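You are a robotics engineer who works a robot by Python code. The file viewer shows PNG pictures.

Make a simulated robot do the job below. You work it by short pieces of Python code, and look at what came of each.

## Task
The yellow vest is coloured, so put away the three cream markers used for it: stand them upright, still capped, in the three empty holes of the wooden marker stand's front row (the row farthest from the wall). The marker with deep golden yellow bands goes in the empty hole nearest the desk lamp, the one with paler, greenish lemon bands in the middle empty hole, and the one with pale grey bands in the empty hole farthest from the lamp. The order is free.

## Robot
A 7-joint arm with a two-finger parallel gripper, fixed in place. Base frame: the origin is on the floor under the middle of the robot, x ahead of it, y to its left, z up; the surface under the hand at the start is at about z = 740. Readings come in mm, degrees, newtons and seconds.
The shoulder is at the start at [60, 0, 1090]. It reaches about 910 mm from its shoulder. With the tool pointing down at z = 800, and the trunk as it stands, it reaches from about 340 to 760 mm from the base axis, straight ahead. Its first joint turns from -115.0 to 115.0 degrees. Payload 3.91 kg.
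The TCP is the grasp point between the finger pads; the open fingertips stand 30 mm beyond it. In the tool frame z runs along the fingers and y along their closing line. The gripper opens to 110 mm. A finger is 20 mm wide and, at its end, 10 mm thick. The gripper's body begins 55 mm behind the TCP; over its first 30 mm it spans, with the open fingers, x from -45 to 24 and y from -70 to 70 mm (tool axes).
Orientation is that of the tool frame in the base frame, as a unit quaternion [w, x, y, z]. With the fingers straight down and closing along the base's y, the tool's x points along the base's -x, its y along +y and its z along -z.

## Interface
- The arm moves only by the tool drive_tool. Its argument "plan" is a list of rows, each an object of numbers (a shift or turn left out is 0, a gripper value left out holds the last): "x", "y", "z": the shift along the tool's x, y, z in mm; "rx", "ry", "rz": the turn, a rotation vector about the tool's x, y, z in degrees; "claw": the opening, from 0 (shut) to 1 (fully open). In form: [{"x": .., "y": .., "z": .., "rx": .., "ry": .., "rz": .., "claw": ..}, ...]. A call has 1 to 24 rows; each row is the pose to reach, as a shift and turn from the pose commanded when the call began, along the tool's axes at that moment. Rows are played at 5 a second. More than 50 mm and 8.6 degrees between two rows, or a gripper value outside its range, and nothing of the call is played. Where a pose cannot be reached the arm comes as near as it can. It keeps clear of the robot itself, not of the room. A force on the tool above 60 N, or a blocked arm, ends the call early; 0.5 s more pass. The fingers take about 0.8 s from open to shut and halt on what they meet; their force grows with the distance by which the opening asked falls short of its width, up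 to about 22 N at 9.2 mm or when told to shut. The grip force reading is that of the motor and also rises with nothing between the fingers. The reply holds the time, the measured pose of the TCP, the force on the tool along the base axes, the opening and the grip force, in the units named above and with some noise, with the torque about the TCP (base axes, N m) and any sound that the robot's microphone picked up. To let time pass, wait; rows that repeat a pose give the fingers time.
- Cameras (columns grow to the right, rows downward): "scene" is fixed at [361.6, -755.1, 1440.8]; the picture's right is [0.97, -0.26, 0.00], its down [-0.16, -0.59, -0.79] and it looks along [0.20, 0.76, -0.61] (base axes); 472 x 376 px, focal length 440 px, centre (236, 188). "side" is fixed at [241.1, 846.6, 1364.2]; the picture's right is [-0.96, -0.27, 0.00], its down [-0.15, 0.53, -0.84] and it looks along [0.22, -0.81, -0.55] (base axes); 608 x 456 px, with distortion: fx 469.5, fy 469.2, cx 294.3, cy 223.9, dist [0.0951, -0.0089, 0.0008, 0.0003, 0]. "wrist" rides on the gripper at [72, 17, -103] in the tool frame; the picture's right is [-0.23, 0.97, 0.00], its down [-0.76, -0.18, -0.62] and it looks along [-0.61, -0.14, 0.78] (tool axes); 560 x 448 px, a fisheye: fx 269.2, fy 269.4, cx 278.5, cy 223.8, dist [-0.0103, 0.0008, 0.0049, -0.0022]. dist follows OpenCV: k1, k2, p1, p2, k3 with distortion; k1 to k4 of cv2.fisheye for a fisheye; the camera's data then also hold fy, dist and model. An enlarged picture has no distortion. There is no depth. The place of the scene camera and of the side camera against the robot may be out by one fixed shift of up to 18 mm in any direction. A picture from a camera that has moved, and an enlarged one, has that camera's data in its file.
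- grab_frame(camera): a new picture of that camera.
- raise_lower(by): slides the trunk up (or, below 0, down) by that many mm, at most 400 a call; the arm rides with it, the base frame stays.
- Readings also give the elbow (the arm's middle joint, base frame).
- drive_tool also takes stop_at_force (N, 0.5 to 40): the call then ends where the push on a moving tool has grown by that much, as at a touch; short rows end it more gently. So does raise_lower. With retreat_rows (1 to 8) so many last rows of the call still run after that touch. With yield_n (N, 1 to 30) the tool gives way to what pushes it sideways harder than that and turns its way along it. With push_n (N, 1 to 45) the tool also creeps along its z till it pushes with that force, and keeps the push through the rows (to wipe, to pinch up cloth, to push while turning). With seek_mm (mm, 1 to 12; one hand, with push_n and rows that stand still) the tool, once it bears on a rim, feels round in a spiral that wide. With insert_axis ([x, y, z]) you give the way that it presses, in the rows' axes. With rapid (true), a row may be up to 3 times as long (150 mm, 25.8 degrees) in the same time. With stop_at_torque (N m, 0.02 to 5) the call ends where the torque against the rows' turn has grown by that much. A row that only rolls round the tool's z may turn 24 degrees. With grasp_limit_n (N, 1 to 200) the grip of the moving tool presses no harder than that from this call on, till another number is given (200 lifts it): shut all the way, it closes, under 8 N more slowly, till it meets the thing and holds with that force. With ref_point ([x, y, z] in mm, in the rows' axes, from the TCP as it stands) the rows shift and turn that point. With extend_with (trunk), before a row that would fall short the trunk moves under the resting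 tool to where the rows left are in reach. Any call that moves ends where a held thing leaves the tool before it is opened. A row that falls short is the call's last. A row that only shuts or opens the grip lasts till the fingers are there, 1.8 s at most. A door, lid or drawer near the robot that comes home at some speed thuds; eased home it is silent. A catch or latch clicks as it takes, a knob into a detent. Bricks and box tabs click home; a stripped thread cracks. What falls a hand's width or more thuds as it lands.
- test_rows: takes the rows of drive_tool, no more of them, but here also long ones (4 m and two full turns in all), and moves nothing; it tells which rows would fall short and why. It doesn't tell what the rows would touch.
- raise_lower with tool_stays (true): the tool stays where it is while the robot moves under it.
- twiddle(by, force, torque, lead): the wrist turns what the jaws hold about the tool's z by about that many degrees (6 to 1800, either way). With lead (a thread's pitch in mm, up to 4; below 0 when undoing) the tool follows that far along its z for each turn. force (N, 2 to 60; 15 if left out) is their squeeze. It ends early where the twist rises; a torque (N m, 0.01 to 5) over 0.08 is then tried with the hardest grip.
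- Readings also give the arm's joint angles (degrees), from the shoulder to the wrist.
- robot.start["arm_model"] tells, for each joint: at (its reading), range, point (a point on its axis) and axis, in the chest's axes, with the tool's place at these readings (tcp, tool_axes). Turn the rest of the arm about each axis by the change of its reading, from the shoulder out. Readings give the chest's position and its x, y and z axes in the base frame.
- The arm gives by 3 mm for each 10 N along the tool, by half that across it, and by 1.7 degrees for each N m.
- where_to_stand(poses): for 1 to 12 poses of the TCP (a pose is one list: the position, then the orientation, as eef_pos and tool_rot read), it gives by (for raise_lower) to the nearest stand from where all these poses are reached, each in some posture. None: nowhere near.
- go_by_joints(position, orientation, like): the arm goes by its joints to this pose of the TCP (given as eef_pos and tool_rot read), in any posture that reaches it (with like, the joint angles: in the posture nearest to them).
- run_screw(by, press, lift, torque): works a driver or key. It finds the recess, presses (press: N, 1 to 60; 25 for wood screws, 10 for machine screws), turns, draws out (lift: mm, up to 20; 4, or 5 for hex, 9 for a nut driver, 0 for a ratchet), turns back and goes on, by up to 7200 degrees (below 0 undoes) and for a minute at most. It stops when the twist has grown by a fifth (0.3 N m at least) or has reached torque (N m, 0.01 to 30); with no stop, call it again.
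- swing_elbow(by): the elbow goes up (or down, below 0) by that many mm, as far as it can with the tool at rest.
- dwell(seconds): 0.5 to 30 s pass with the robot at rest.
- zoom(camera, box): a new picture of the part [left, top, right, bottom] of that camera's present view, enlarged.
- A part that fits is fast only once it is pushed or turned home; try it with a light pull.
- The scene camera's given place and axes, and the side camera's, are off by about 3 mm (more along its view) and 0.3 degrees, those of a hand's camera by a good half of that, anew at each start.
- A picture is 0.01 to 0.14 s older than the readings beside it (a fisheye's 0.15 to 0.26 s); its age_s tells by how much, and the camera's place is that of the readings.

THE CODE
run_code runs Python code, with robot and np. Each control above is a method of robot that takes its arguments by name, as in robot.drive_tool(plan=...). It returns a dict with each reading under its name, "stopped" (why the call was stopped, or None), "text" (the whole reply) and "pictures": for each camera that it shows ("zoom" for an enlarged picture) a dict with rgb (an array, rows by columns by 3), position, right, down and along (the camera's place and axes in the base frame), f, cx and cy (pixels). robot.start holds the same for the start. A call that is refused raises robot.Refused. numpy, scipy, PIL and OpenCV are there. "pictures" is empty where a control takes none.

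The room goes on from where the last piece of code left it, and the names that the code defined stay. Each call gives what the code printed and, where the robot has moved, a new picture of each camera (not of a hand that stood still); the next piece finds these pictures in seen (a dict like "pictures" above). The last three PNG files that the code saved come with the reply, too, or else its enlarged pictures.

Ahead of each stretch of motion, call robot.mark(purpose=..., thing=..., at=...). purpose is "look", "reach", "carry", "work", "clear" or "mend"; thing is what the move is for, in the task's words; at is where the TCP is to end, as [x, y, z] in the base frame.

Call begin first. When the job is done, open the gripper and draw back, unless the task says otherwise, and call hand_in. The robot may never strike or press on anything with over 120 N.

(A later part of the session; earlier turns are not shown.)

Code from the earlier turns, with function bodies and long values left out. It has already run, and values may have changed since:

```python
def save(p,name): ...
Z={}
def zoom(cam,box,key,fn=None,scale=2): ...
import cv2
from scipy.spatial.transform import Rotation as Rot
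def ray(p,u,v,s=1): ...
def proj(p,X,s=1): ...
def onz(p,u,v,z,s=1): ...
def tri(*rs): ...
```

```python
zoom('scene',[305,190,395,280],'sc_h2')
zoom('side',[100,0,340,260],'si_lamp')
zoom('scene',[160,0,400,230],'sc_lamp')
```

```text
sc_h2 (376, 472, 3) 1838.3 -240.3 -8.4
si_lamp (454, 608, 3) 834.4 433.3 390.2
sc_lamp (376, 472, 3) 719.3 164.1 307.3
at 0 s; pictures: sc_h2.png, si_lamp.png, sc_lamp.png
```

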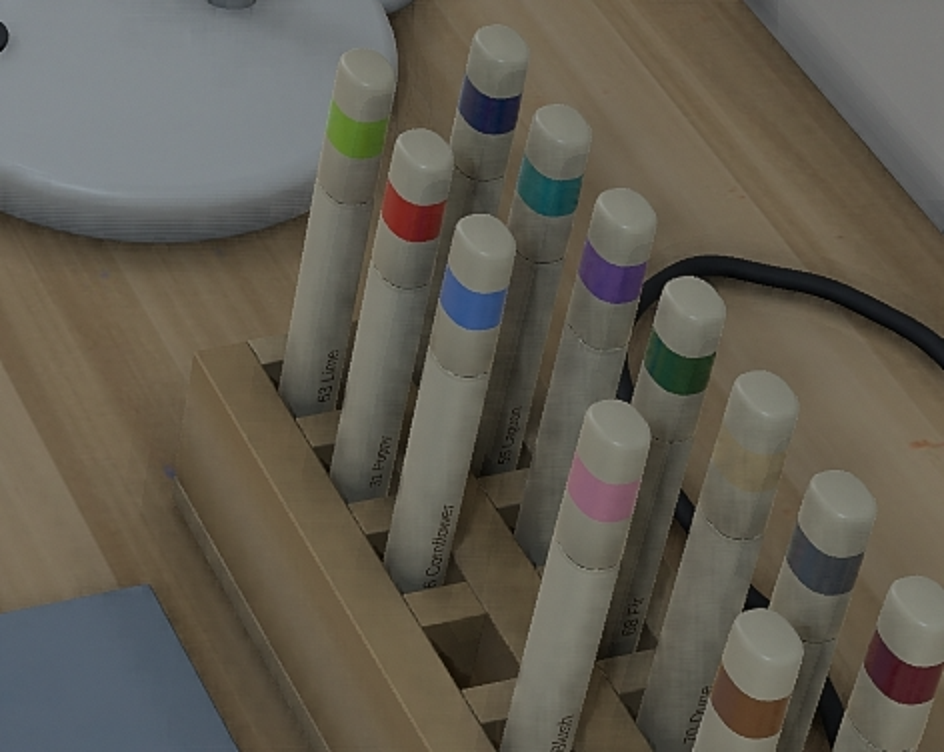

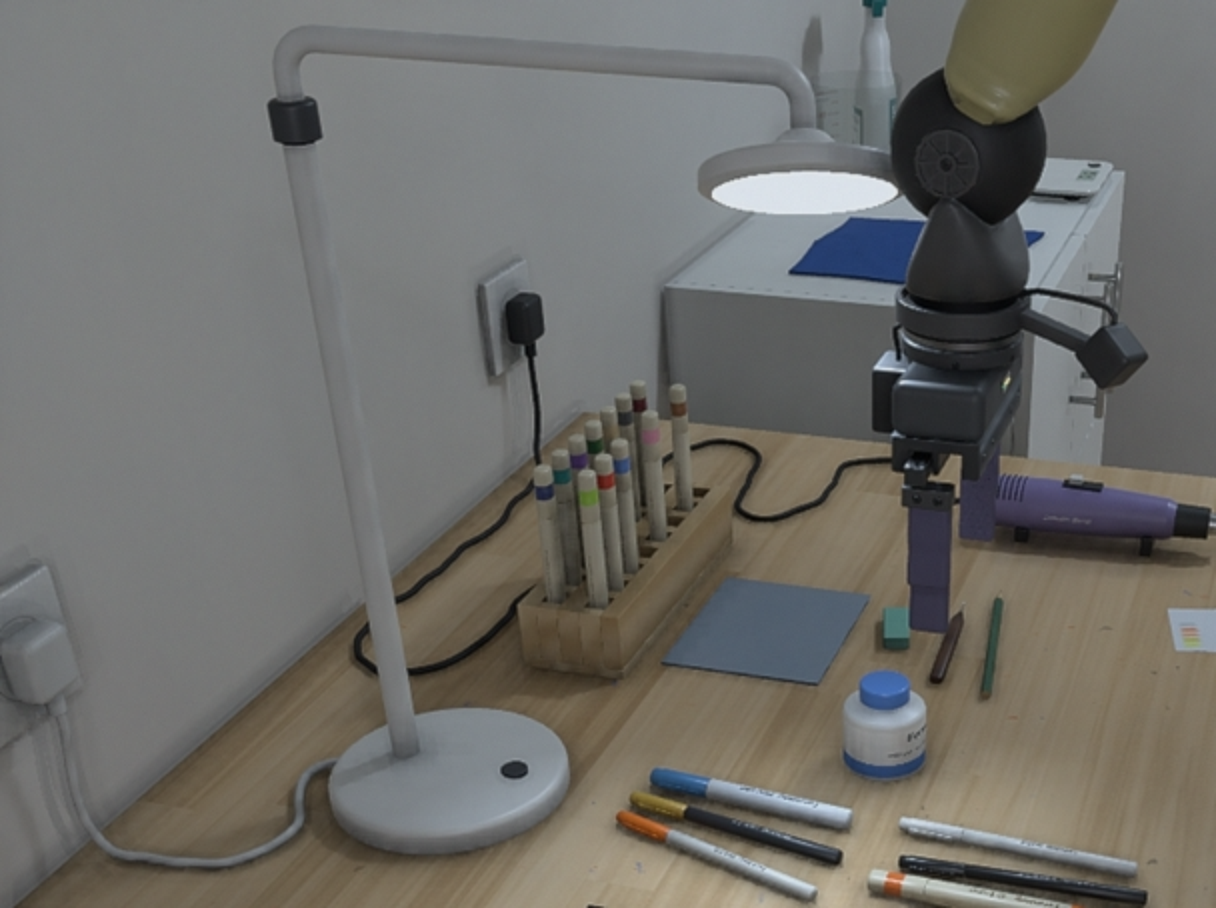

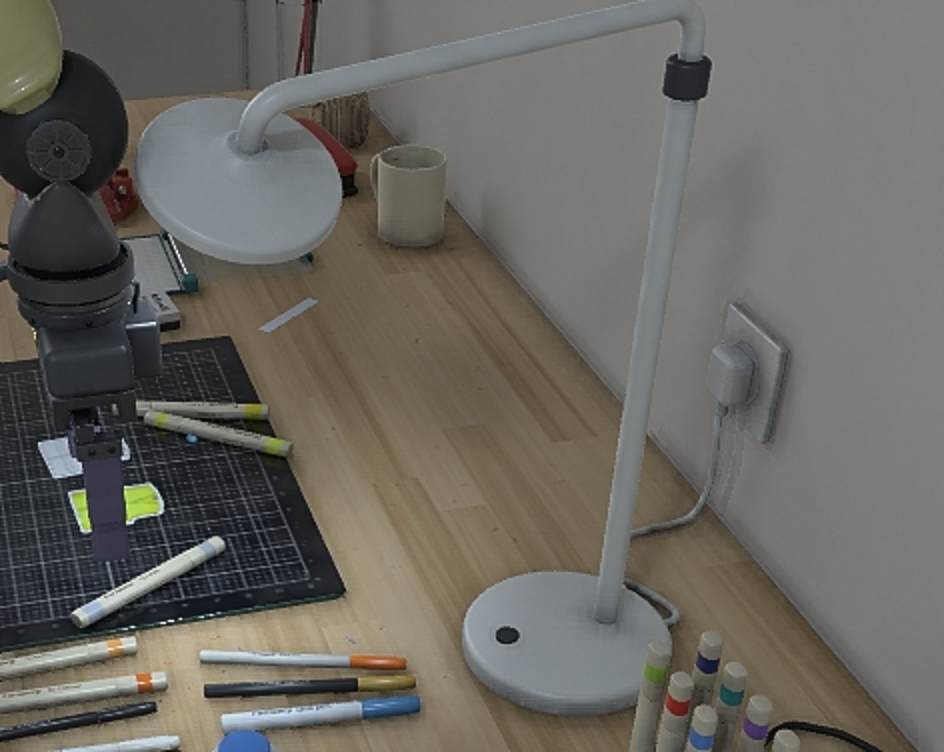

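```python
from scipy.optimize import least_squares
camof=lambda k: {'sc':'scene','si':'side','w_':'wrist'}[k[:2]]
obs={
'matc':[('w_y',181,303),('si_g',1204,575)],
'matc2':[('sc_m',861,596),('si_mat',526.5,54.5)],
'bead':[('w_y',637,948),('si_y',741,409),('sc_m',466,202),('sc_f',734,313)],
'v1':[('sc_f',328,488),('w_y',624,720)],
'v2':[('sc_f',372,621),('w_y',464,769),('si_g',452,818)],
'v3':[('sc_f',227,326),('w_y',892,604),('si_mat',819,779)],
'A':[('sc_p',556,497),('si_p',442,298),('si_f',370,687),('w_l',647,970)],
'B':[('sc_p',416,135),('si_p',341,465),('si_h',1143,875)],
'C':[('sc_p',746,69),('si_p',45,426),('si_h',696,815),('sc_h2',149,585)],
'D':[('sc_p',929,409),('si_p',168,263),('si_h',884,571),('sc_h',175,500)],
'pen':[('sc_p',265,674),('si_f',814,670),('w_l',534,893)],
'sty':[('sc_p',317,567),('si_f',692,711),('w_l',584,908)],
's1':[('si_p',1025,403),('w_l',423,671)],
's2':[('si_p',1010,323),('w_l',362,724)],
's3':[('si_p',1117,326),('w_l',275,651)],
's4':[('si_p',1137,405),('w_l',336,590)],
'st1':[('sc_h',437,607),('si_h',892,313)],
'st2':[('sc_h2',196,354),('si_h',574,686)],
'spot':[('si_g',1138,260),('w_l',834,485)],
}
fixed=[('si_f',564,811,[413.4,11+64,934.5]),('si_f',729,497,[413.4,11-55,934.5]),('sc_f',470,715,[413.4,11-64,934.5])]
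names=list(obs)
def adj(p,cam,c):
    sh,rv=c[cam]; R=Rot.from_rotvec(np.radians(rv)).as_matrix()
    q=dict(p); q['position']=np.array(p['position'])+sh
    for a in('right','down','along'): q[a]=R@np.array(p[a])
    return q
def unpack(x):
    return {'scene':(x[0:3]+x[3:6],x[6:9]),'side':(x[0:3]+x[9:12],x[12:15]),'wrist':(x[15:18],x[18:21])}
def res(x,ind=3,ret=False):
    c=unpack(x); P={k:adj(v,camof(k),c) for k,v in Z.items() if k[:2] in('sc','si','w_')}
    r=[];X=x[21:].reshape(-1,3)
    for n,Xi in zip(names,X):
        for k,u,v in obs[n]: r+=list((proj(P[k],Xi,2)-[u,v])/1.5)
    for k,u,v,Xi in fixed: r+=list((proj(P[k],Xi,2)-[u,v])/6)
    r+=list(x[0:3]/12)+list(x[3:6]/ind)+list(x[6:9]/.25)+list(x[9:12]/ind)+list(x[12:15]/.25)+list(x[15:18]/1.3)+list(x[18:21]/.15)
    return np.array(r)
X0=np.array([tri(*[ray(Z[k],u,v,2) for k,u,v in obs[n]])[0] for n in names])
for ind in (12,2.5):
    s=least_squares(res,np.r_[np.zeros(21),X0.ravel()],args=(ind,),loss='soft_l1')
    CAL=unpack(s.x); np.set_printoptions(precision=2,suppress=True)
    print(ind,s.cost,CAL)
for n,Xi in zip(names,s.x[21:].reshape(-1,3)):
    print(n,Xi,[ (proj(adj(Z[k],camof(k),CAL),Xi,2)-[u,v]).round(1).tolist() for k,u,v in obs[n]])
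for k,u,v,Xi in fixed: print(proj(adj(Z[k],camof(k),CAL),Xi,2)-[u,v])
```

```text
12 8.342161453799978 {'scene': (array([-1.13, -1.93, -5.57]), array([-0.04,  0.01,  0.12])), 'side': (array([-7.3 ,  8.75, -2.2 ]), array([ 0.09,  0.23, -0.01])), 'wrist': (array([ 1.89,  0.25, -0.4 ]), array([-0.  , -0.11, -0.01]))}
2.5 9.554710102239707 {'scene': (array([-2.17,  3.28, -8.02]), array([-0.09, -0.01,  0.04])), 'side': (array([-4.87,  4.1 , -6.  ]), array([ 0.01,  0.24, -0.09])), 'wrist': (array([ 2.39,  0.13, -1.04]), array([-0.05, -0.1 , -0.07]))}
matc [251.71 122.9  746.12] [[0.2, 0.3], [0.4, -0.1]]
matc2 [606.48 123.96 744.22] [[0.3, -0.2], [0.3, 0.2]]
bead [530.62 382.88 747.03] [[-1.3, 0.3], [0.1, 0.2], [0.5, -0.4], [-0.7, -0.4]]
v1 [410.68 324.09 745.77] [[0.2, -0.1], [-0.2, -0.3]]
v2 [414.48 258.84 745.85] [[1.4, 0.4], [1.3, -0.1], [0.9, -0.0]]
v3 [392.9  414.16 745.51] [[-0.9, 0.3], [-0.1, -0.3], [-1.5, -0.3]]
A [ 553.08 -324.8   742.25] [[0.2, -0.1], [0.9, -0.7], [-0.2, 0.5], [-0.1, 0.5]]
B [ 553.32 -175.88  741.85] [[-0.7, 0.4], [0.4, 0.9], [-0.9, -0.8]]
C [ 676.74 -175.48  741.08] [[-0.7, -0.4], [-2.0, -0.0], [-0.1, -0.5], [-0.4, 1.0]]
D [ 676.62 -324.96  741.72] [[0.0, 1.3], [0.5, 0.1], [-0.4, -0.1], [-0.1, -0.8]]
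pen [ 453.01 -359.35  743.88] [[-0.0, 0.0], [-0.3, -0.1], [-0.2, -1.0]]
sty [ 476.24 -330.25  744.  ] [[-0.1, -0.0], [-0.2, 0.1], [-0.7, 0.0]]
s1 [ 303.53 -303.46  739.56] [[0.6, -0.2], [0.4, 0.4]]
s2 [ 318.13 -373.11  738.94] [[-0.4, 0.1], [-0.3, -0.3]]
s3 [ 274.1  -382.84  738.97] [[0.2, -0.1], [0.2, 0.1]]
s4 [ 260.01 -315.14  738.9 ] [[0.1, -0.0], [0.1, 0.0]]
st1 [ 695.82 -394.15  791.06] [[0.5, -0.4], [0.9, 0.5]]
st2 [ 695.58 -147.11  790.95] [[-0.0, 0.0], [-0.0, -0.0]]
spot [286.26 -20.25 739.94] [[0.4, -0.1], [0.3, 0.4]]
[1.53 0.34]
[-2.33  2.86]
[5.55 0.2 ]
at 0 s; pictures: none, as the robot has not moved
```

```python
def A(k): return adj(Z[k],camof(k),CAL)
def T(*o): 
    X,e=tri(*[ray(A(k),u,v,2) for k,u,v in o]); return X,np.round(e,1)
np.set_printoptions(precision=1,suppress=True)
zt=791
print('holes scene')
H={'h8':[(434,480),(499,465),(545,540),(478,555)],'h6':[(304,267),(367,254),(406,320),(344,335)],'h4':[(187,79),(247,67),(281,125),(222,138)]}
for k,v in H.items():
    P=np.array([onz(A('sc_h'),u,w,zt,2) for u,w in v]); print(k,P.tolist(),P.mean(0))
P=np.array([onz(A('sc_h2'),u,w,zt,2) for u,w in [(423,627),(485,613),(520,676),(461,689)]]);print(P,P.mean(0))
print('stand corners',[onz(A('sc_h'),u,w,zt,2) for u,w in [(437,607),(769,524)]],[onz(A('si_h'),u,w,zt,2) for u,w in [(574,686),(286,651),(892,313)]])
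print('base',onz(A('si_h'),587,858,740,2),onz(A('sc_h'),394,743,740,2))
tops={'lime':((365,65),(484,275)),'red':((424,144),(531,229)),'blue':((485,231),(577,186)),'pink':((618,419),(663,105)),'brown':((763,627),(743,29)),'navy':((499,41),(357,260)),'teal':((561,121),(407,215)),'purple':((625,205),(455,173)),'green':((693,295),(501,132)),'dune':((764,389),(545,92)),'slate':((841,490),(587,54)),'damson':((922,595),(629,17))}
for k,(a,b) in tops.items(): print(k,T(('sc_h2',*a),('si_h',*b)))
print('lamp: head top neck',T(('sc_lamp',250,143),('si_lamp',802,135)))
print('lamp: head centre',T(('sc_lamp',240,185),('si_lamp',802,180)))
print('lamp: collar',T(('sc_lamp',688,77),('si_lamp',295,121)))
print('lamp: pole foot',T(('sc_lamp',605,617),('si_lamp',405,750)))
print('lamp: elbow',T(('sc_lamp',692,10),('si_lamp',295,42)),T(('sc_lamp',265,105),('si_lamp',793,78)))
print('button',T(('sc_lamp',507,635),('si_lamp',514,769)))
print('glue top',T(('w_l',830,888),('si_p',469,461)))
print('mist tail',T(('w_g',283,362),('si_g',660,487),('sc_m',175,665)))
print('mist cap',T(('w_g',622,978),('si_g',110,577),('sc_m',540,468)))
print('lemon cap',T(('si_y',813,615),('sc_m',350,148)), 'tail',T(('si_y',457,108),('sc_m',720,229)))
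print('mimosa cap',T(('si_y',903,782),('sc_m',266,125)), 'tail',T(('si_y',281,392),('sc_m',659,133)))
```

```text
holes scene
h8 [[710.8549539002681, -365.28587867660934, 791.0], [726.5703343869211, -365.4079016196012, 791.0], [726.3330286829939, -385.1745304605712, 791.0], [710.5142439837468, -384.86734710566094, 791.0]] [ 718.6 -375.2  791. ]
h6 [[710.7731829246651, -304.82463314513865, 791.0], [726.7110326614318, -305.10741299284115, 791.0], [726.160238279697, -324.60152384065935, 791.0], [710.4703075927769, -324.81997259695027, 791.0]] [ 718.5 -314.8  791. ]
h4 [[710.1581054685378, -244.89384208435104, 791.0], [726.1350218293669, -245.06767336307337, 791.0], [725.5692918664176, -264.20265917574164, 791.0], [709.9591169588366, -264.31220905694136, 791.0]] [ 718.  -254.6  791. ]
[[ 710.4 -245.1  791. ]
 [ 726.2 -244.9  791. ]
 [ 725.2 -264.4  791. ]
 [ 710.5 -264.5  791. ]] [ 718.1 -254.7  791. ]
stand corners [array([ 695.7, -394.1,  791. ]), array([ 775.2, -393.9,  791. ])] [array([ 695.6, -147.1,  791. ]), array([ 774.7, -145. ,  791. ]), array([ 696.3, -394.7,  791. ])]
base [ 696.4 -147.8  740. ] [ 696.2 -394.3  740. ]
lime (array([ 717.9, -164.1,  893.6]), array([0., 0.]))
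red (array([ 718.2, -194. ,  894. ]), array([0.1, 0.1]))
blue (array([ 718.1, -224.2,  893.9]), array([0.1, 0.1]))
pink (array([ 718.2, -284.3,  893.8]), array([0.2, 0.2]))
brown (array([ 717.8, -343.6,  894.2]), array([0.1, 0.1]))
navy (array([ 752. , -164. ,  893.7]), array([0.1, 0.1]))
teal (array([ 752.1, -194.3,  893.8]), array([0., 0.]))
purple (array([ 752.1, -224.2,  893.8]), array([0.1, 0.1]))
green (array([ 752.1, -254.3,  893.7]), array([0.1, 0.1]))
dune (array([ 752. , -284.1,  893.9]), array([0.1, 0.1]))
slate (array([ 752.2, -314.2,  893.9]), array([0., 0.]))
damson (array([ 752. , -344.1,  894.2]), array([0.2, 0.2]))
lamp: head top neck (array([ 510.1,  -21.3, 1164. ]), array([0.3, 0.3]))
lamp: head centre (array([ 506.9,  -15.6, 1141.3]), array([2., 2.]))
lamp: collar (array([ 781.4,   21.6, 1163.4]), array([0., 0.]))
lamp: pole foot (array([780.7,  21.1, 764. ]), array([0.9, 0.9]))
lamp: elbow (array([ 775.5,   17.9, 1202.3]), array([0.2, 0.2])) (array([ 517.1,  -33.4, 1188.3]), array([1.3, 1.3]))
button (array([702. ,  20.7, 762.7]), array([0.6, 0.6]))
glue top (array([478.1, -88.5, 802.8]), array([1.6, 1.6]))
mist tail (array([395.3, 133.5, 752.2]), array([0.5, 1.1, 0.6]))
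mist cap (array([521.7, 206.1, 752.2]), array([0.3, 0.5, 0.2]))
lemon cap (array([496.4, 424. , 751.8]), array([1.1, 1.1])) tail (array([612.4, 333.9, 751.9]), array([0.1, 0.1]))
mimosa cap (array([469. , 449.7, 750.9]), array([0.9, 0.9])) tail (array([607.5, 405.3, 752.1]), array([0.9, 0.9]))
at 0 s; pictures: none, as the robot has not moved
```

```python
zoom('wrist',[366,62,406,102],'w_t')
zoom('side',[165,365,235,415],'si_c')
zoom('scene',[150,165,210,200],'sc_t')
```

```text
w_t (560, 560, 3) 2089.1 -726.7 1603.5
si_c (454, 608, 3) 4133.0 1121.4 -1212.1
sc_t (376, 472, 3) 3461.5 676.5 231.3
at 0 s; pictures: w_t.png, si_c.png, sc_t.png
```

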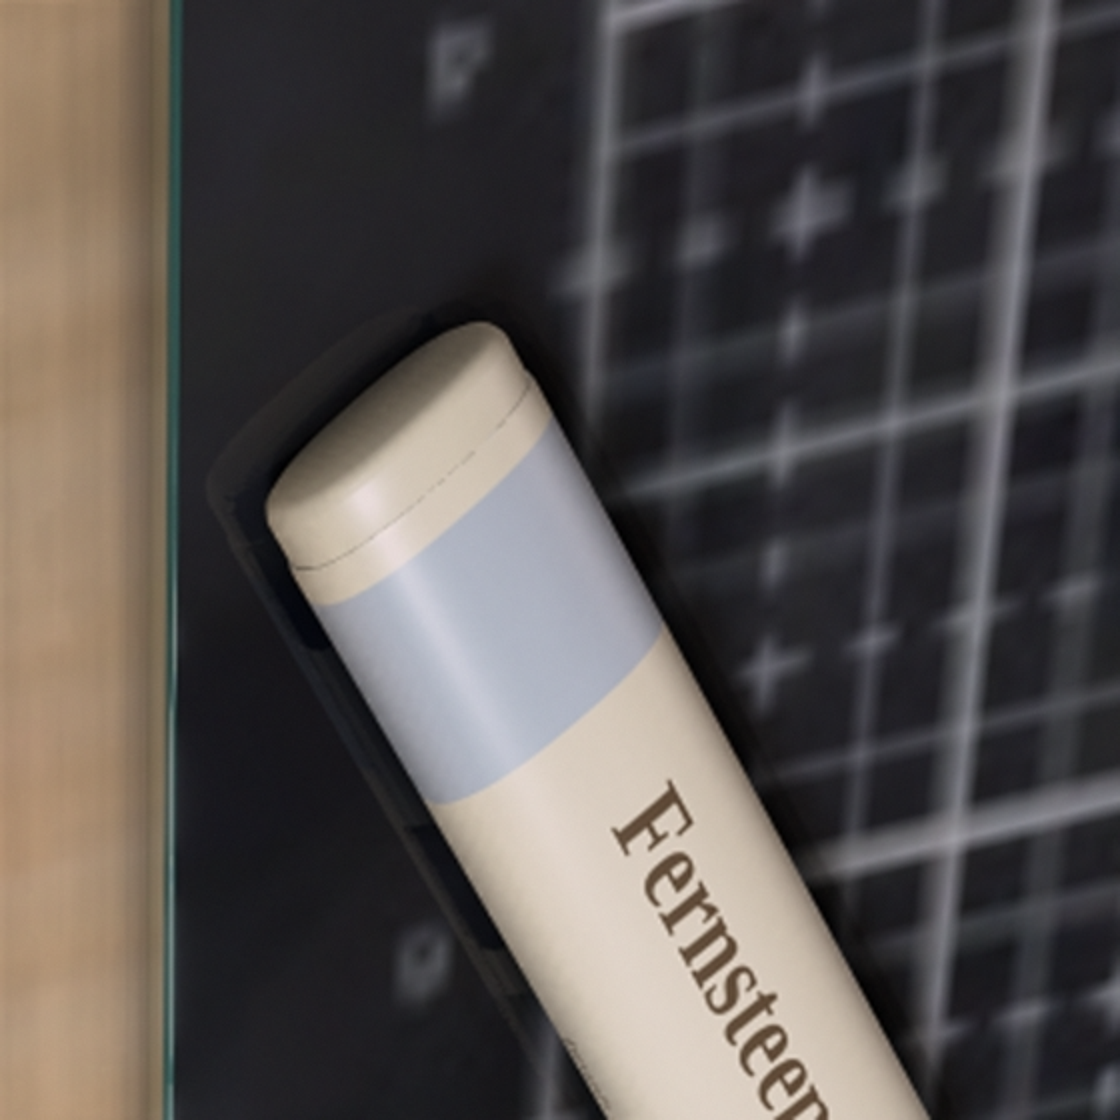

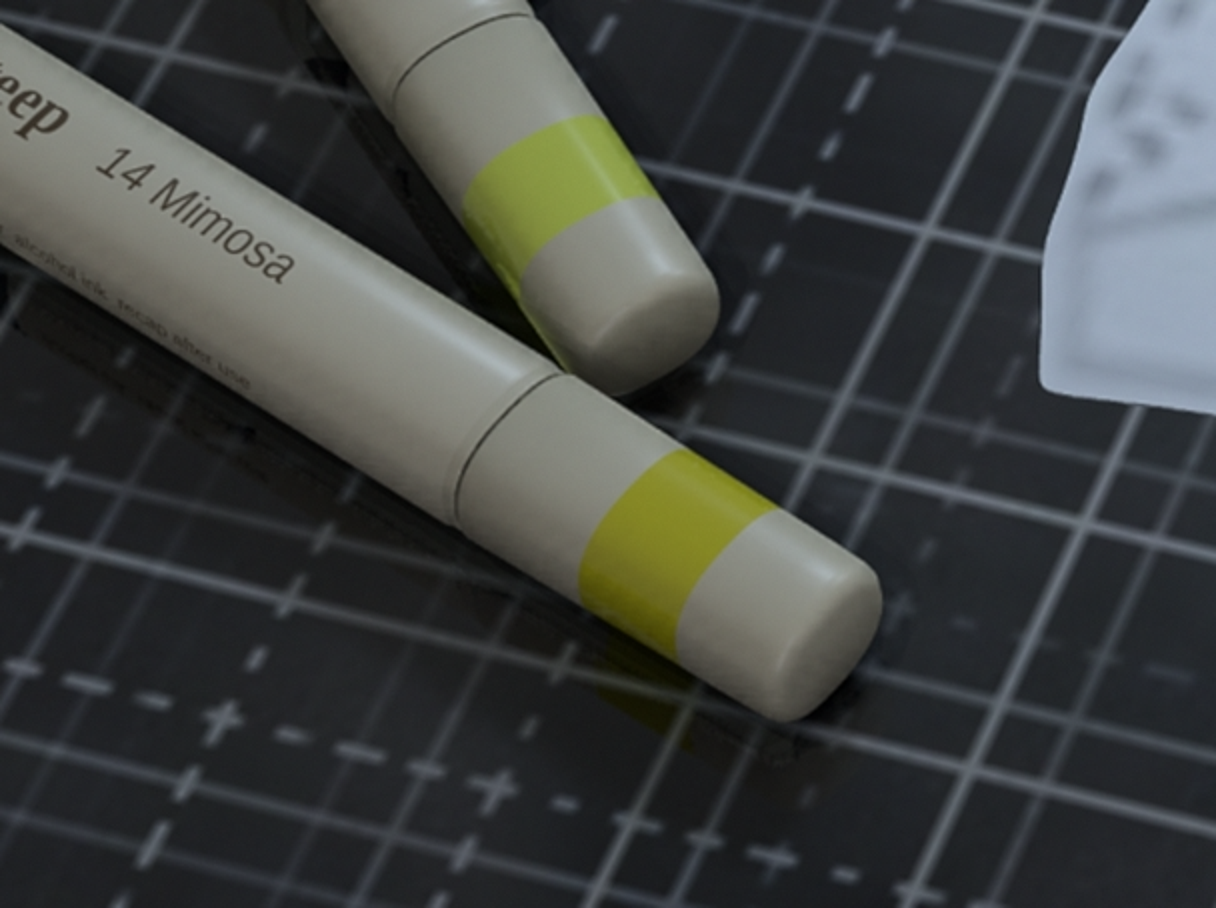

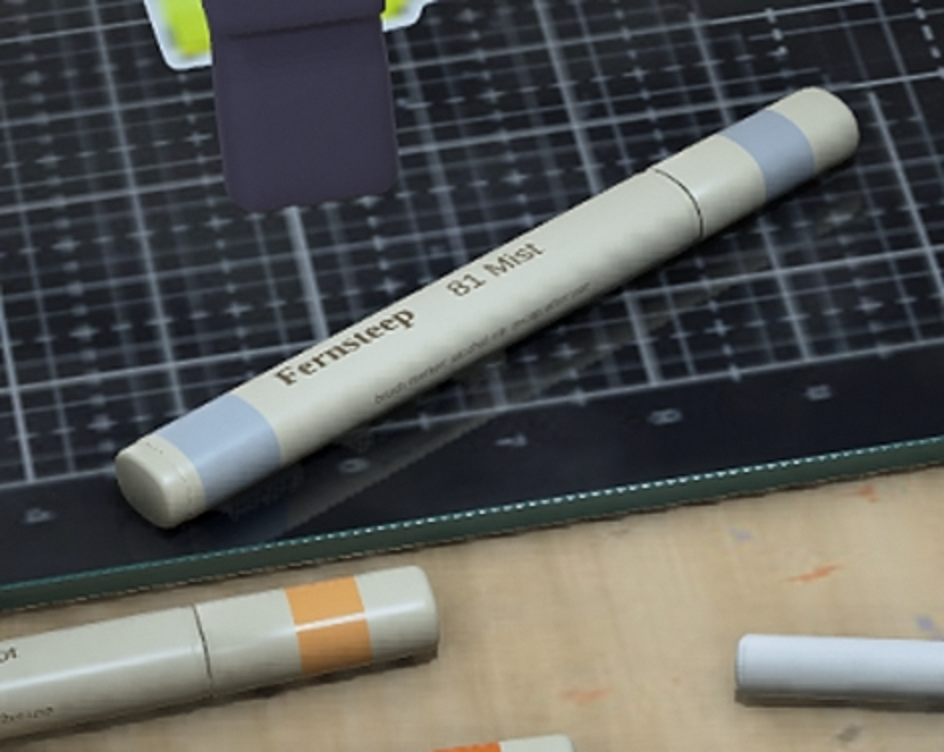

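```python
def wid(k,p1,p2,X,ax):
    ax=np.array(ax,float);ax/=np.linalg.norm(ax);out=[]
    for u,v in(p1,p2):
        o,d=ray(A(k),u,v,2); n=np.cross(d,ax);n/=np.linalg.norm(n); out.append((np.array(X)-o)@n)
    return np.round(out,1),round(abs(out[0]-out[1]),1),n.round(2)
mt,mc=np.array([395.3,133.5,752]),np.array([521.7,206.1,752])
print(wid('w_t',(430,803),(667,627),mt,mc-mt),wid('w_g',(515,877),(594,829),mt,mc-mt),wid('w_g',(567,967),(643,924),mt,mc-mt))
print(wid('si_g',(254,583),(246,526),mt,mc-mt))
print('standing',wid('si_h',(469,412),(523,412),[718,-164,860],[0,0,1]),wid('sc_h',(449,202),(512,222),[718,-344,860],[0,0,1]))
am=robot.start['arm_model']; q0=np.array(am['at']); PT=np.array(am['point']); AX=np.array(am['axis']); AX/=np.linalg.norm(AX,axis=1)[:,None]
RG=np.array(am['range']); CH=np.array(robot.start['chest position'])
TA=Rot.from_matrix(np.array(am['tool_axes']).T).as_matrix()
def fk(q,ch=CH):
    R=np.eye(3);t=np.zeros(3);pts=[];axs=[]
    for i in range(7):
        pts.append(R@PT[i]+t+ch);axs.append(R@AX[i])
        Ri=Rot.from_rotvec(AX[i]*np.radians(q[i]-q0[i])).as_matrix()
        t=t+R@(PT[i]-Ri@PT[i]);R=R@Ri
    return R@np.array(am['tcp'])+t+ch,R@TA,np.array(pts),np.array(axs)
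def ik(p,R,q,ch=CH,it=60,q3=None):
    q=np.array(q,float)
    for _ in range(it):
        pp,RR,pts,axs=fk(q,ch)
        e=np.r_[p-pp,200*Rot.from_matrix(R@RR.T).as_rotvec()]
        J=np.vstack([np.cross(axs,pp-pts).T,200*axs.T])
        if q3 is not None:
            J=np.vstack([J,100*np.eye(7)[2]]);e=np.r_[e,100*np.radians(q3-q[2])]
        dq=J.T@np.linalg.solve(J@J.T+25*np.eye(len(e)),e)
        dq*=min(1,0.3/max(abs(dq).max(),1e-9))
        q=np.clip(q+np.degrees(dq),RG[:,0],RG[:,1])
        if np.linalg.norm(e)<0.05:break
    return q,np.linalg.norm(e[:6])
def quat(R):
    x,y,z,w=Rot.from_matrix(R).as_quat();return [w,x,y,z]
def mat(qt): return Rot.from_quat([qt[1],qt[2],qt[3],qt[0]]).as_matrix()
def toolR(u,n,th):
    # u: cap->tail direction, n: marker's broad-side normal towards the hand
    u=np.array(u,float);u/=np.linalg.norm(u);n=np.array(n,float);t=np.radians(th)
    z=np.sin(t)*u-np.cos(t)*n;x=np.cos(t)*u+np.sin(t)*n
    return np.c_[x,np.cross(z,x),z]
M={'mimosa':(np.array([469,449.7,751.5]),np.array([607.5,405.3,751.5])),'lemon':(np.array([496.4,424,751.5]),np.array([612.4,333.9,751.5])),'mist':(np.array([521.7,206.1,751.5]),np.array([395.3,133.5,751.5]))}
HY={'mimosa':-254.5,'lemon':-314.5,'mist':-374.6}
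for th in (20,30):
  for k,(c,t) in M.items():
    u=(t-c)/np.linalg.norm(t-c);R=toolR(u,[0,0,1],th);p=c+14*u-22*R[:,2]
    qi=q0.copy(); 
    if k!='mist': qi[6]=-100
    q,e=ik(p,R,qi,q3=0);print(th,k,'pick',q,round(e,1),fk(q)[2][5])
    R=toolR([0,0,-1],[-1,0,0],th);p=np.array([718,HY[k],880])-22*R[:,2]
    q,e=ik(p,R,[20,50,0,100,0,-30,0],q3=0);print(th,k,'place',q,round(e,1),fk(q)[2][5],fk(q)[2][3])
```

```text
(array([-7.9,  7.6]), np.float64(15.6), array([ 0.5, -0.8, -0.2])) (array([-7.3,  7.5]), np.float64(14.8), array([ 0.5, -0.8, -0.2])) (array([-7.2,  7.3]), np.float64(14.6), array([ 0.5, -0.8, -0.2]))
(array([ 7.6, -7.2]), np.float64(14.7), array([ 0.3, -0.6,  0.8]))
standing (array([ 6.8, -6.6]), np.float64(13.4), array([-0.9, -0.4,  0. ])) (array([ 5. , -8.2]), np.float64(13.1), array([ 0.7, -0.7,  0. ]))
20 mimosa pick [-53.4  68.5   0.   76.3 -35.6  33.7 -79.1] 0.0 [408.4 469.1 964.8]
20 mimosa place [ 29.7  63.    0.   95.5 -36.2 -51.8  13.3] 0.0 [ 504.7 -254.5  957.6] [ 375.  -180.6 1233.6]
20 lemon pick [-50.2  70.7   0.   70.4 -30.4  42.4 -68.6] 0.0 [446.2 463.  964.8]
20 lemon place [ 35.2  65.5  -0.   87.4 -45.7 -49.1  20.3] 0.0 [ 504.7 -314.5  957.6] [ 361.2 -213.4 1217.6]
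20 mist pick [-24.8  66.9   0.   80.9  -2.2  52.1  -3.4] 0.0 [576.8 237.8 964.8]
20 mist place [ 40.   69.    0.   77.1 -56.1 -46.7  29.6] 0.0 [ 504.7 -374.6  957.6] [ 347.5 -242.7 1195. ]
30 mimosa pick [-56.8  69.5   0.   78.3 -54.1  36.5 -59.7] 0.0 [374.3 480.  948.1]
30 mimosa place [ 28.8  59.5  -0.   93.9 -42.5 -38.1  20.4] 0.0 [ 521.4 -254.5  993.4] [ 369.7 -171.2 1255.1]
30 lemon pick [-53.6  72.7   0.   69.2 -42.6  47.6 -56.6] 0.0 [417.8 485.  948.1]
30 lemon place [ 34.2  62.3   0.   85.7 -54.8 -36.5  30. ] 0.0 [ 521.4 -314.5  993.4] [ 358.5 -203.9 1237.8]
30 mist pick [-25.1  72.9   0.   68.6  -2.6  68.4  -3.2] 0.0 [607.9 255.7 948.1]
30 mist place [ 39.   66.1   0.   75.3 -68.5 -35.8  42.1] 0.0 [ 521.4 -374.6  993.4] [ 347.5 -233.9 1213.4]
at 0 s; pictures: none, as the robot has not moved
```

```python
from scipy.spatial.transform import Slerp
from scipy.interpolate import CubicSpline, PchipInterpolator
TH=20; WL=205.
S={'p':np.array(robot.start['eef_pos']),'R':mat(robot.start['tool_rot']),'claw':1.0,'r':robot.start}
def bez(P,s):
    P=[np.array(x,float) for x in P]
    while len(P)>1: P=[(1-s)*a+s*b for a,b in zip(P,P[1:])]
    return P[0]
def sm(s,a=0,b=1):
    t=np.clip((s-a)/(b-a),0,1); return t*t*(3-2*t)
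def rint(R0,R1,t,long=False):
    rv=Rot.from_matrix(R1@R0.T).as_rotvec()
    if long: a=np.linalg.norm(rv); rv=rv/a*(a-2*np.pi)
    return Rot.from_rotvec(rv*t).as_matrix()@R0
def sample(f,vp=46,vr=8.0,ramp=2.0,nmin=2):
    ss=np.linspace(0,1,601);Ps=[f(s) for s in ss]
    d=[max(np.linalg.norm(b[0]-a[0])/vp,np.degrees(Rot.from_matrix(b[1]@a[1].T).magnitude())/vr,1e-7) for a,b in zip(Ps,Ps[1:])]
    c=np.r_[0,np.cumsum(d)];n=max(nmin,int(np.ceil(c[-1]+ramp)))
    t=np.linspace(0,n,2001);v=np.minimum(1,np.minimum(t,n-t)/max(ramp,1e-3));u=np.cumsum(v);u=(u-u[0])/(u[-1]-u[0])*c[-1]
    si=np.interp(np.interp(np.arange(1,n+1),t,u),c,ss);si[-1]=1
    return [f(s) for s in si]
def rows(poses):
    out=[]
    for P in poses:
        d=S['R'].T@(P[0]-S['p']);rv=np.degrees(Rot.from_matrix(S['R'].T@P[1]).as_rotvec())
        r=dict(zip(['x','y','z','rx','ry','rz'],[round(float(a),3) for a in np.r_[d,rv]]))
        if len(P)>2 and P[2] is not None: r['claw']=round(float(P[2]),4)
        out.append(r)
    return out
def drive(poses,**kw):
    r=robot.drive_tool(plan=rows(poses),**kw);S['r']=r
    if r['stopped'] is None: S['p'],S['R']=np.array(poses[-1][0]),poses[-1][1]
    else: S['p'],S['R']=np.array(r['eef_pos']),mat(r['tool_rot'])
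    print(r['text'])
    print('err',np.array(r['eef_pos'])-poses[-1][0],np.degrees(Rot.from_matrix(mat(r['tool_rot'])@poses[-1][1].T).as_rotvec()).round(2))
    return r
def seg(a,b,n=12): return np.linspace(np.array(a,float),np.array(b,float),n)
OB={'lamphead':(np.array([[507,-18,1138.]]),62),'lamparm':(np.vstack([seg([512,-28,1165],[520,-33,1190],3),seg([520,-33,1190],[780,20,1203],20)]),12),'pole':(seg([781,21,760],[781,21,1200],30),14),
 'glue':(seg([478,-88,760],[478,-88,785],3),28),'lampbase':(np.array([[742,21,700.]]),90),
 'markers':(np.vstack([seg([x,y,795],[x,y,888],14) for x,ys in((718,(-164,-194,-224,-284,-344)),(752,np.arange(-164,-350,-30))) for y in ys]),7.5)}
def body(p,R,q,held,ch):
    _,_,pts,_=fk(q,ch);B=[]
    B+=[(x,52,'fore') for x in seg(pts[3],pts[4],4)]+[(x,45,'fore') for x in seg(pts[4],pts[5],8)]+[(pts[3],62,'elbow')]
    B+=[(p+R@np.array([0,0,z]),42,'wrist') for z in(-170,-140,-110)]
    B+=[(p+R@np.array([x,y,-75]),25,'body') for x in(-22,2) for y in(-50,0,50)]+[(p+R@np.array([80,19,-112]),30,'cam')]
    B+=[(p+R@np.array([0,0,z]),12,'finger') for z in(-30,-10,5,18)]
    if held:
        t=np.radians(TH);u=np.array([np.cos(t),0,np.sin(t)]);n=np.array([np.sin(t),0,-np.cos(t)]);c=np.array([-10,0,30])+5*n-7*u
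        B+=[(p+R@(c+u*s),7.5,'marker') for s in np.linspace(7,142,12)]
    return B
def check(poses,held=False,verbose=True):
    q=np.array(S['r']['joint angles']);ch=np.array(S['r']['chest position']);best={}
    for i,P in enumerate(poses):
        q,e=ik(P[0],P[1],q,ch);B=body(P[0],P[1],q,held,ch);m=(1e9,)
        for k,(O,r) in OB.items():
            for x,rr,nm in B:
                d=np.linalg.norm(O-x,axis=1).min()-r-rr
                if d<m[0]:m=(round(d),k,nm)
                if d<best.get(k,(1e9,))[0]:best[k]=(round(d),nm,i)
        if verbose: print(i,P[0].round(0),q.round(0),round(e,1),m,'low',round(min(x[2]-rr for x,rr,nm in B)))
    print(best)
def grasp(c,t,zm,s0=7):
    u=np.array(t,float)-c;u[2]=0;u/=np.linalg.norm(u);R=toolR(u,[0,0,1],TH)
    C=np.array([c[0],c[1],zm])+s0*u
    return C+10*R[:,0]-30*R[:,2],R
pg,Rg=grasp(*M['mist'],746)
pre=pg+[0,0,55]
p0,R0=S['p'].copy(),S['R'].copy()
w0=p0-WL*R0[:,2];w1=pre-WL*Rg[:,2]
def f(s):
    R=rint(R0,Rg,sm(s,0.05,1));w=bez([w0,w0+[-15,130,-25],w1+[-30,0,50],w1],s)
    return w+WL*R[:,2],R,1+(38/110-1)*sm(s,0.1,0.9)
P1=sample(f,vp=40);check(P1);print(pg,pre)
print(robot.test_rows(plan=rows(P1))['text'])
```

```text
0 [413.  20. 963.] [ -8.  23.  -6. 132.   5.  25.  -2.] 0.0 (-2, 'lamphead', 'wrist') low 933
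1 [413.  46. 957.] [-12.  24.  -6. 131.   5.  25.   2.] 0.0 (9, 'lamphead', 'fore') low 927
2 [416.  79. 946.] [-17.  27.  -5. 129.   5.  25.   6.] 0.0 (25, 'lamphead', 'fore') low 916
3 [424. 112. 933.] [-21.  31.  -4. 125.   5.  28.   8.] 0.0 (44, 'lamphead', 'fore') low 903
4 [436. 141. 918.] [-23.  35.  -3. 119.   4.  32.   8.] 0.0 (68, 'lamphead', 'fore') low 888
5 [452. 167. 900.] [-24.  41.  -2. 111.   2.  38.   6.] 0.0 (88, 'lamphead', 'fore') low 870
6 [471. 185. 882.] [-25.  47.  -1. 102.   0.  45.   3.] 0.0 (103, 'lamphead', 'fore') low 852
7 [494. 198. 860.] [-25.  54.   0.  92.  -2.  52.  -1.] 0.0 (109, 'lamphead', 'fore') low 831
8 [511. 203. 840.] [-24.  58.   1.  85.  -3.  56.  -3.] 0.0 (103, 'lamphead', 'fore') low 811
9 [516. 203. 833.] [-24.  60.   1.  84.  -3.  56.  -3.] 0.0 (100, 'lamphead', 'fore') low 804
{'lamphead': (-2, 'wrist', 0), 'lamparm': (53, 'fore', 0), 'pole': (218, 'body', 9), 'glue': (163, 'finger', 0), 'lampbase': (185, 'body', 9), 'markers': (315, 'body', 0)}
[516.4 203.  777.6] [516.4 203.  832.6]
every row is in reach
at 0 s; pictures: scene, wrist, side
```

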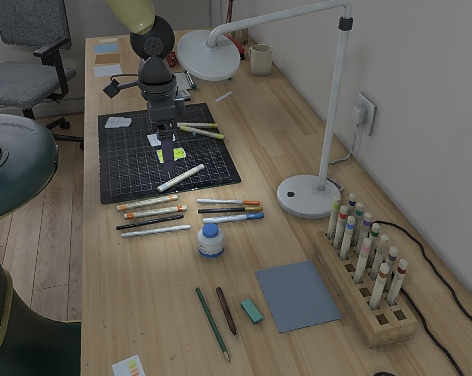

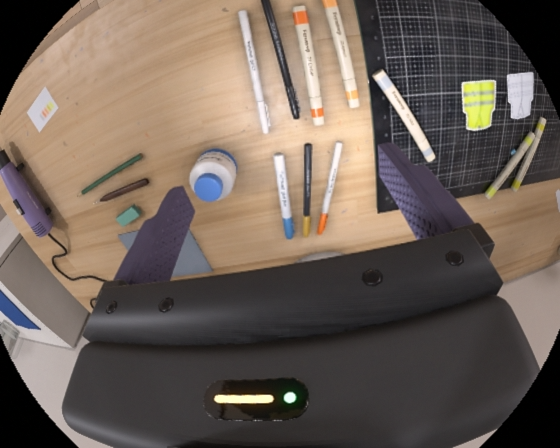

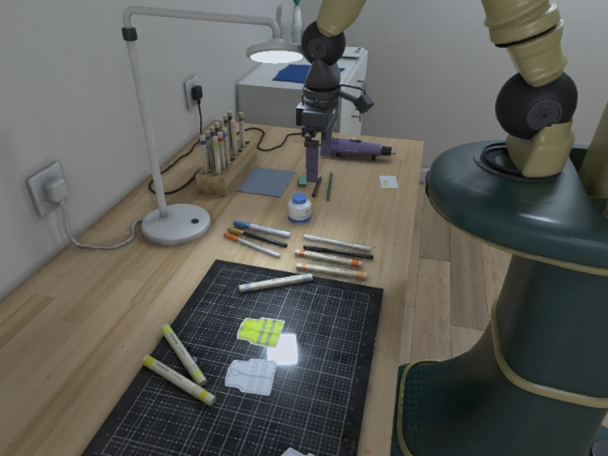

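```python
def f(s):
    R=rint(R0,Rg,sm(s,0.05,1));w=bez([w0,w0+[-35,130,-20],w1+[-30,0,50],w1],s)
    return w+WL*R[:,2],R,1+(38/110-1)*sm(s,0.1,0.9)
P1=sample(f,vp=40);check(P1,verbose=False)
robot.mark(purpose='reach',thing='marker with pale grey bands',at=pg.round(1).tolist())
r=drive(P1)
```

```text
{'lamphead': (-1, 'wrist', 0), 'lamparm': (54, 'fore', 0), 'pole': (218, 'body', 9), 'glue': (164, 'finger', 0), 'lampbase': (185, 'body', 9), 'markers': (316, 'body', 0)}
time_s: 2.7
eef_pos: [517.2, 202.6, 835.1]
tool_rot: [-0.169, -0.253, 0.951, -0.045]
ft_force: [-0.2, 1.2, 0.2]
ft_torque: [-0.01, 0.03, 0.01]
finger_gap: 38.2
grip_force: 0.1
joint angles: [-24.0, 59.6, 1.0, 83.8, -3.2, 56.8, -2.8]
elbow: [383.5, 145.7, 1253.8]
joints allow a turn about the tool's z of: [220.0, -210.0]
trunk travel left (down, up): [-675.0, 315.0]
chest position: [-0.2, -0.7, 1090.3]
chest axes: [[1.0, -0.0002, -0.0003], [0.0002, 1.0, -0.0002], [0.0003, 0.0002, 1.0]]
err [ 0.8 -0.4  2.5] [-0.1  0.1 -0.1]
at 3 s; pictures: scene, wrist, side
```

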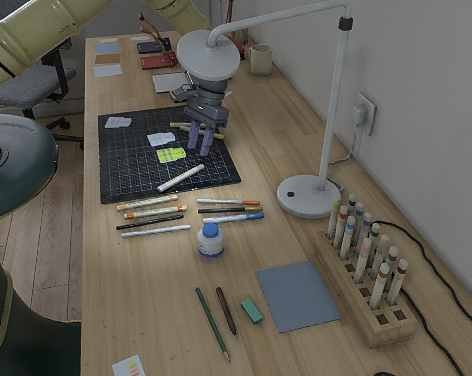

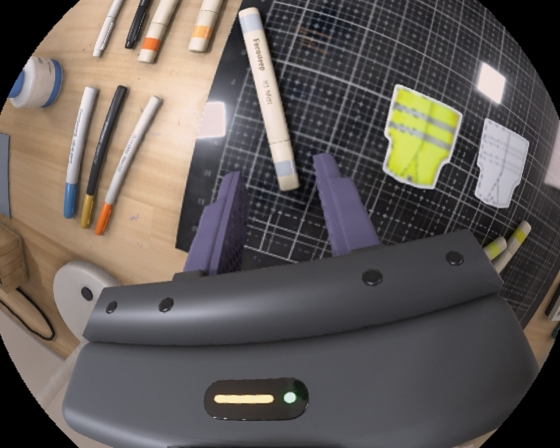

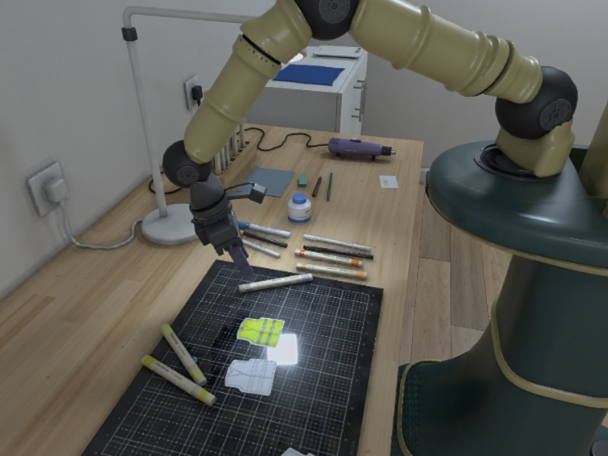

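```python
g=robot.grab_frame(camera='wrist');print(g.keys());print(g['text'])
zoom('wrist',[210,110,350,250],'w_2');print(Z['w_2']['position'])
zoom('scene',[165,120,235,185],'sc_2')
zoom('side',[205,235,285,300],'si_2')
```

```text
dict_keys(['stopped', 'text', 'taken', 'pictures'])
taken
w_2 (560, 560, 3) 983.7 273.6 458.2
[479.7 201.3 955.5]
sc_2 (376, 472, 3) 2545.4 444.2 393.4
si_2 (454, 608, 3) 3287.2 648.1 -77.5
at 3 s; pictures: w_2.png, sc_2.png, si_2.png
```

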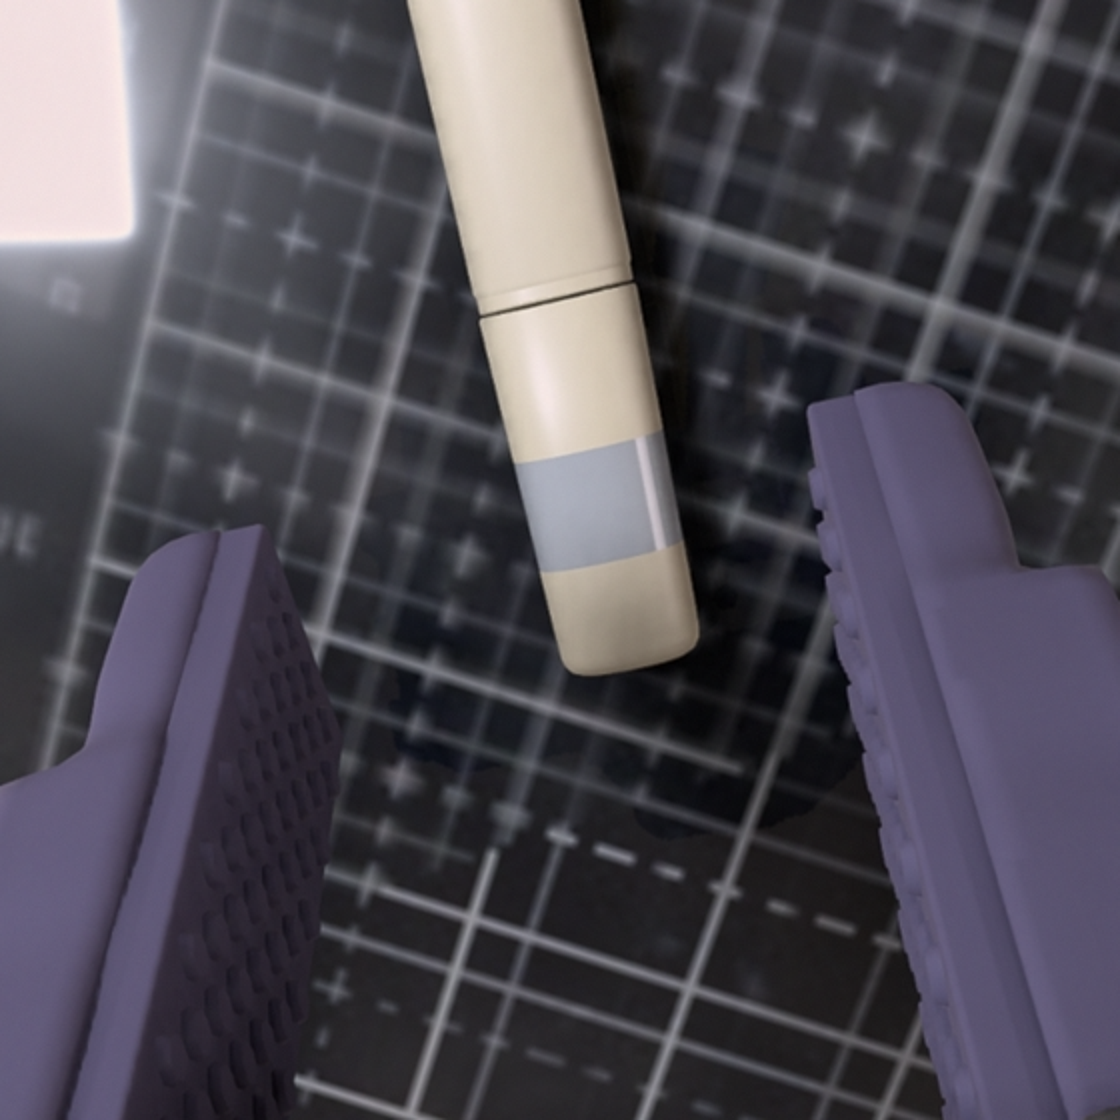

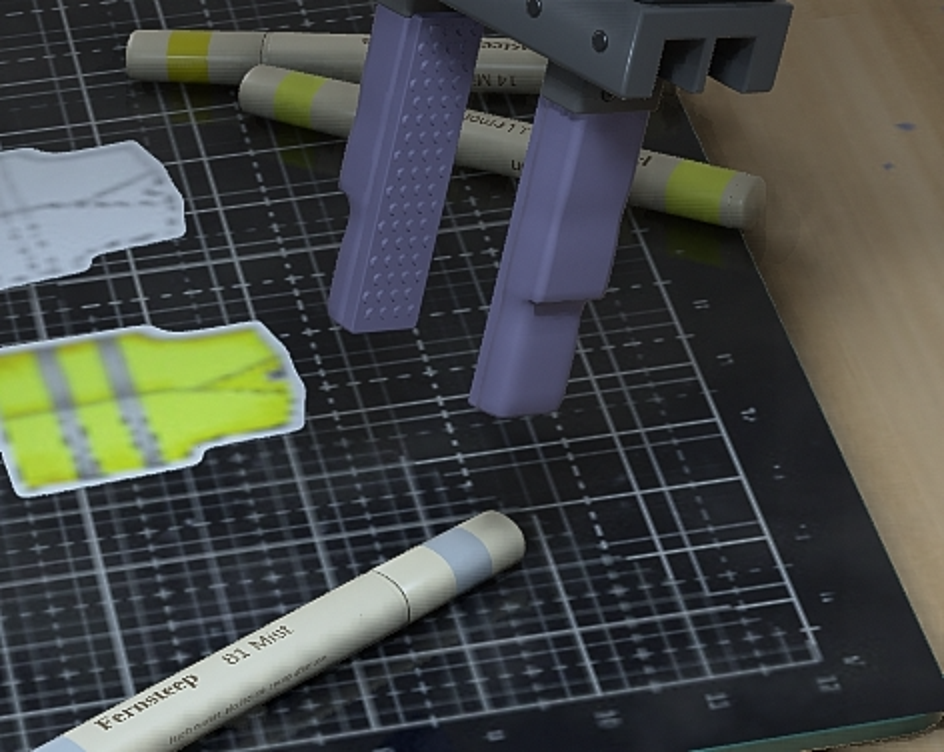

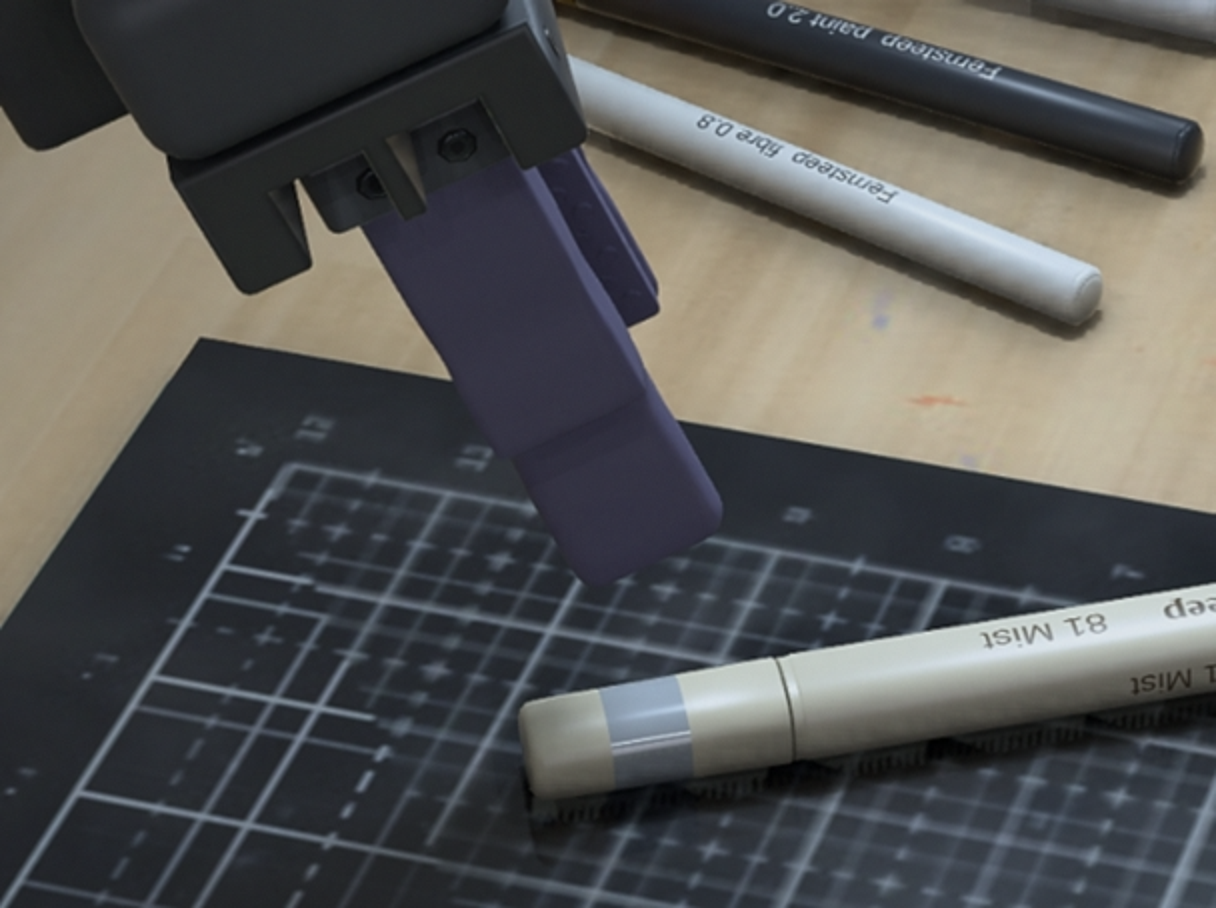

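```python
zoom('wrist',[375,70,535,230],'w_3')
zoom('wrist',[150,130,290,270],'w_4')
zoom('wrist',[200,0,330,130],'w_5')
```

```text
w_3 (560, 560, 3) 402.1 -151.1 485.9
w_4 (560, 560, 3) 950.3 517.2 379.0
w_5 (560, 560, 3) 707.5 331.6 817.0
at 3 s; pictures: w_3.png, w_4.png, w_5.png
```

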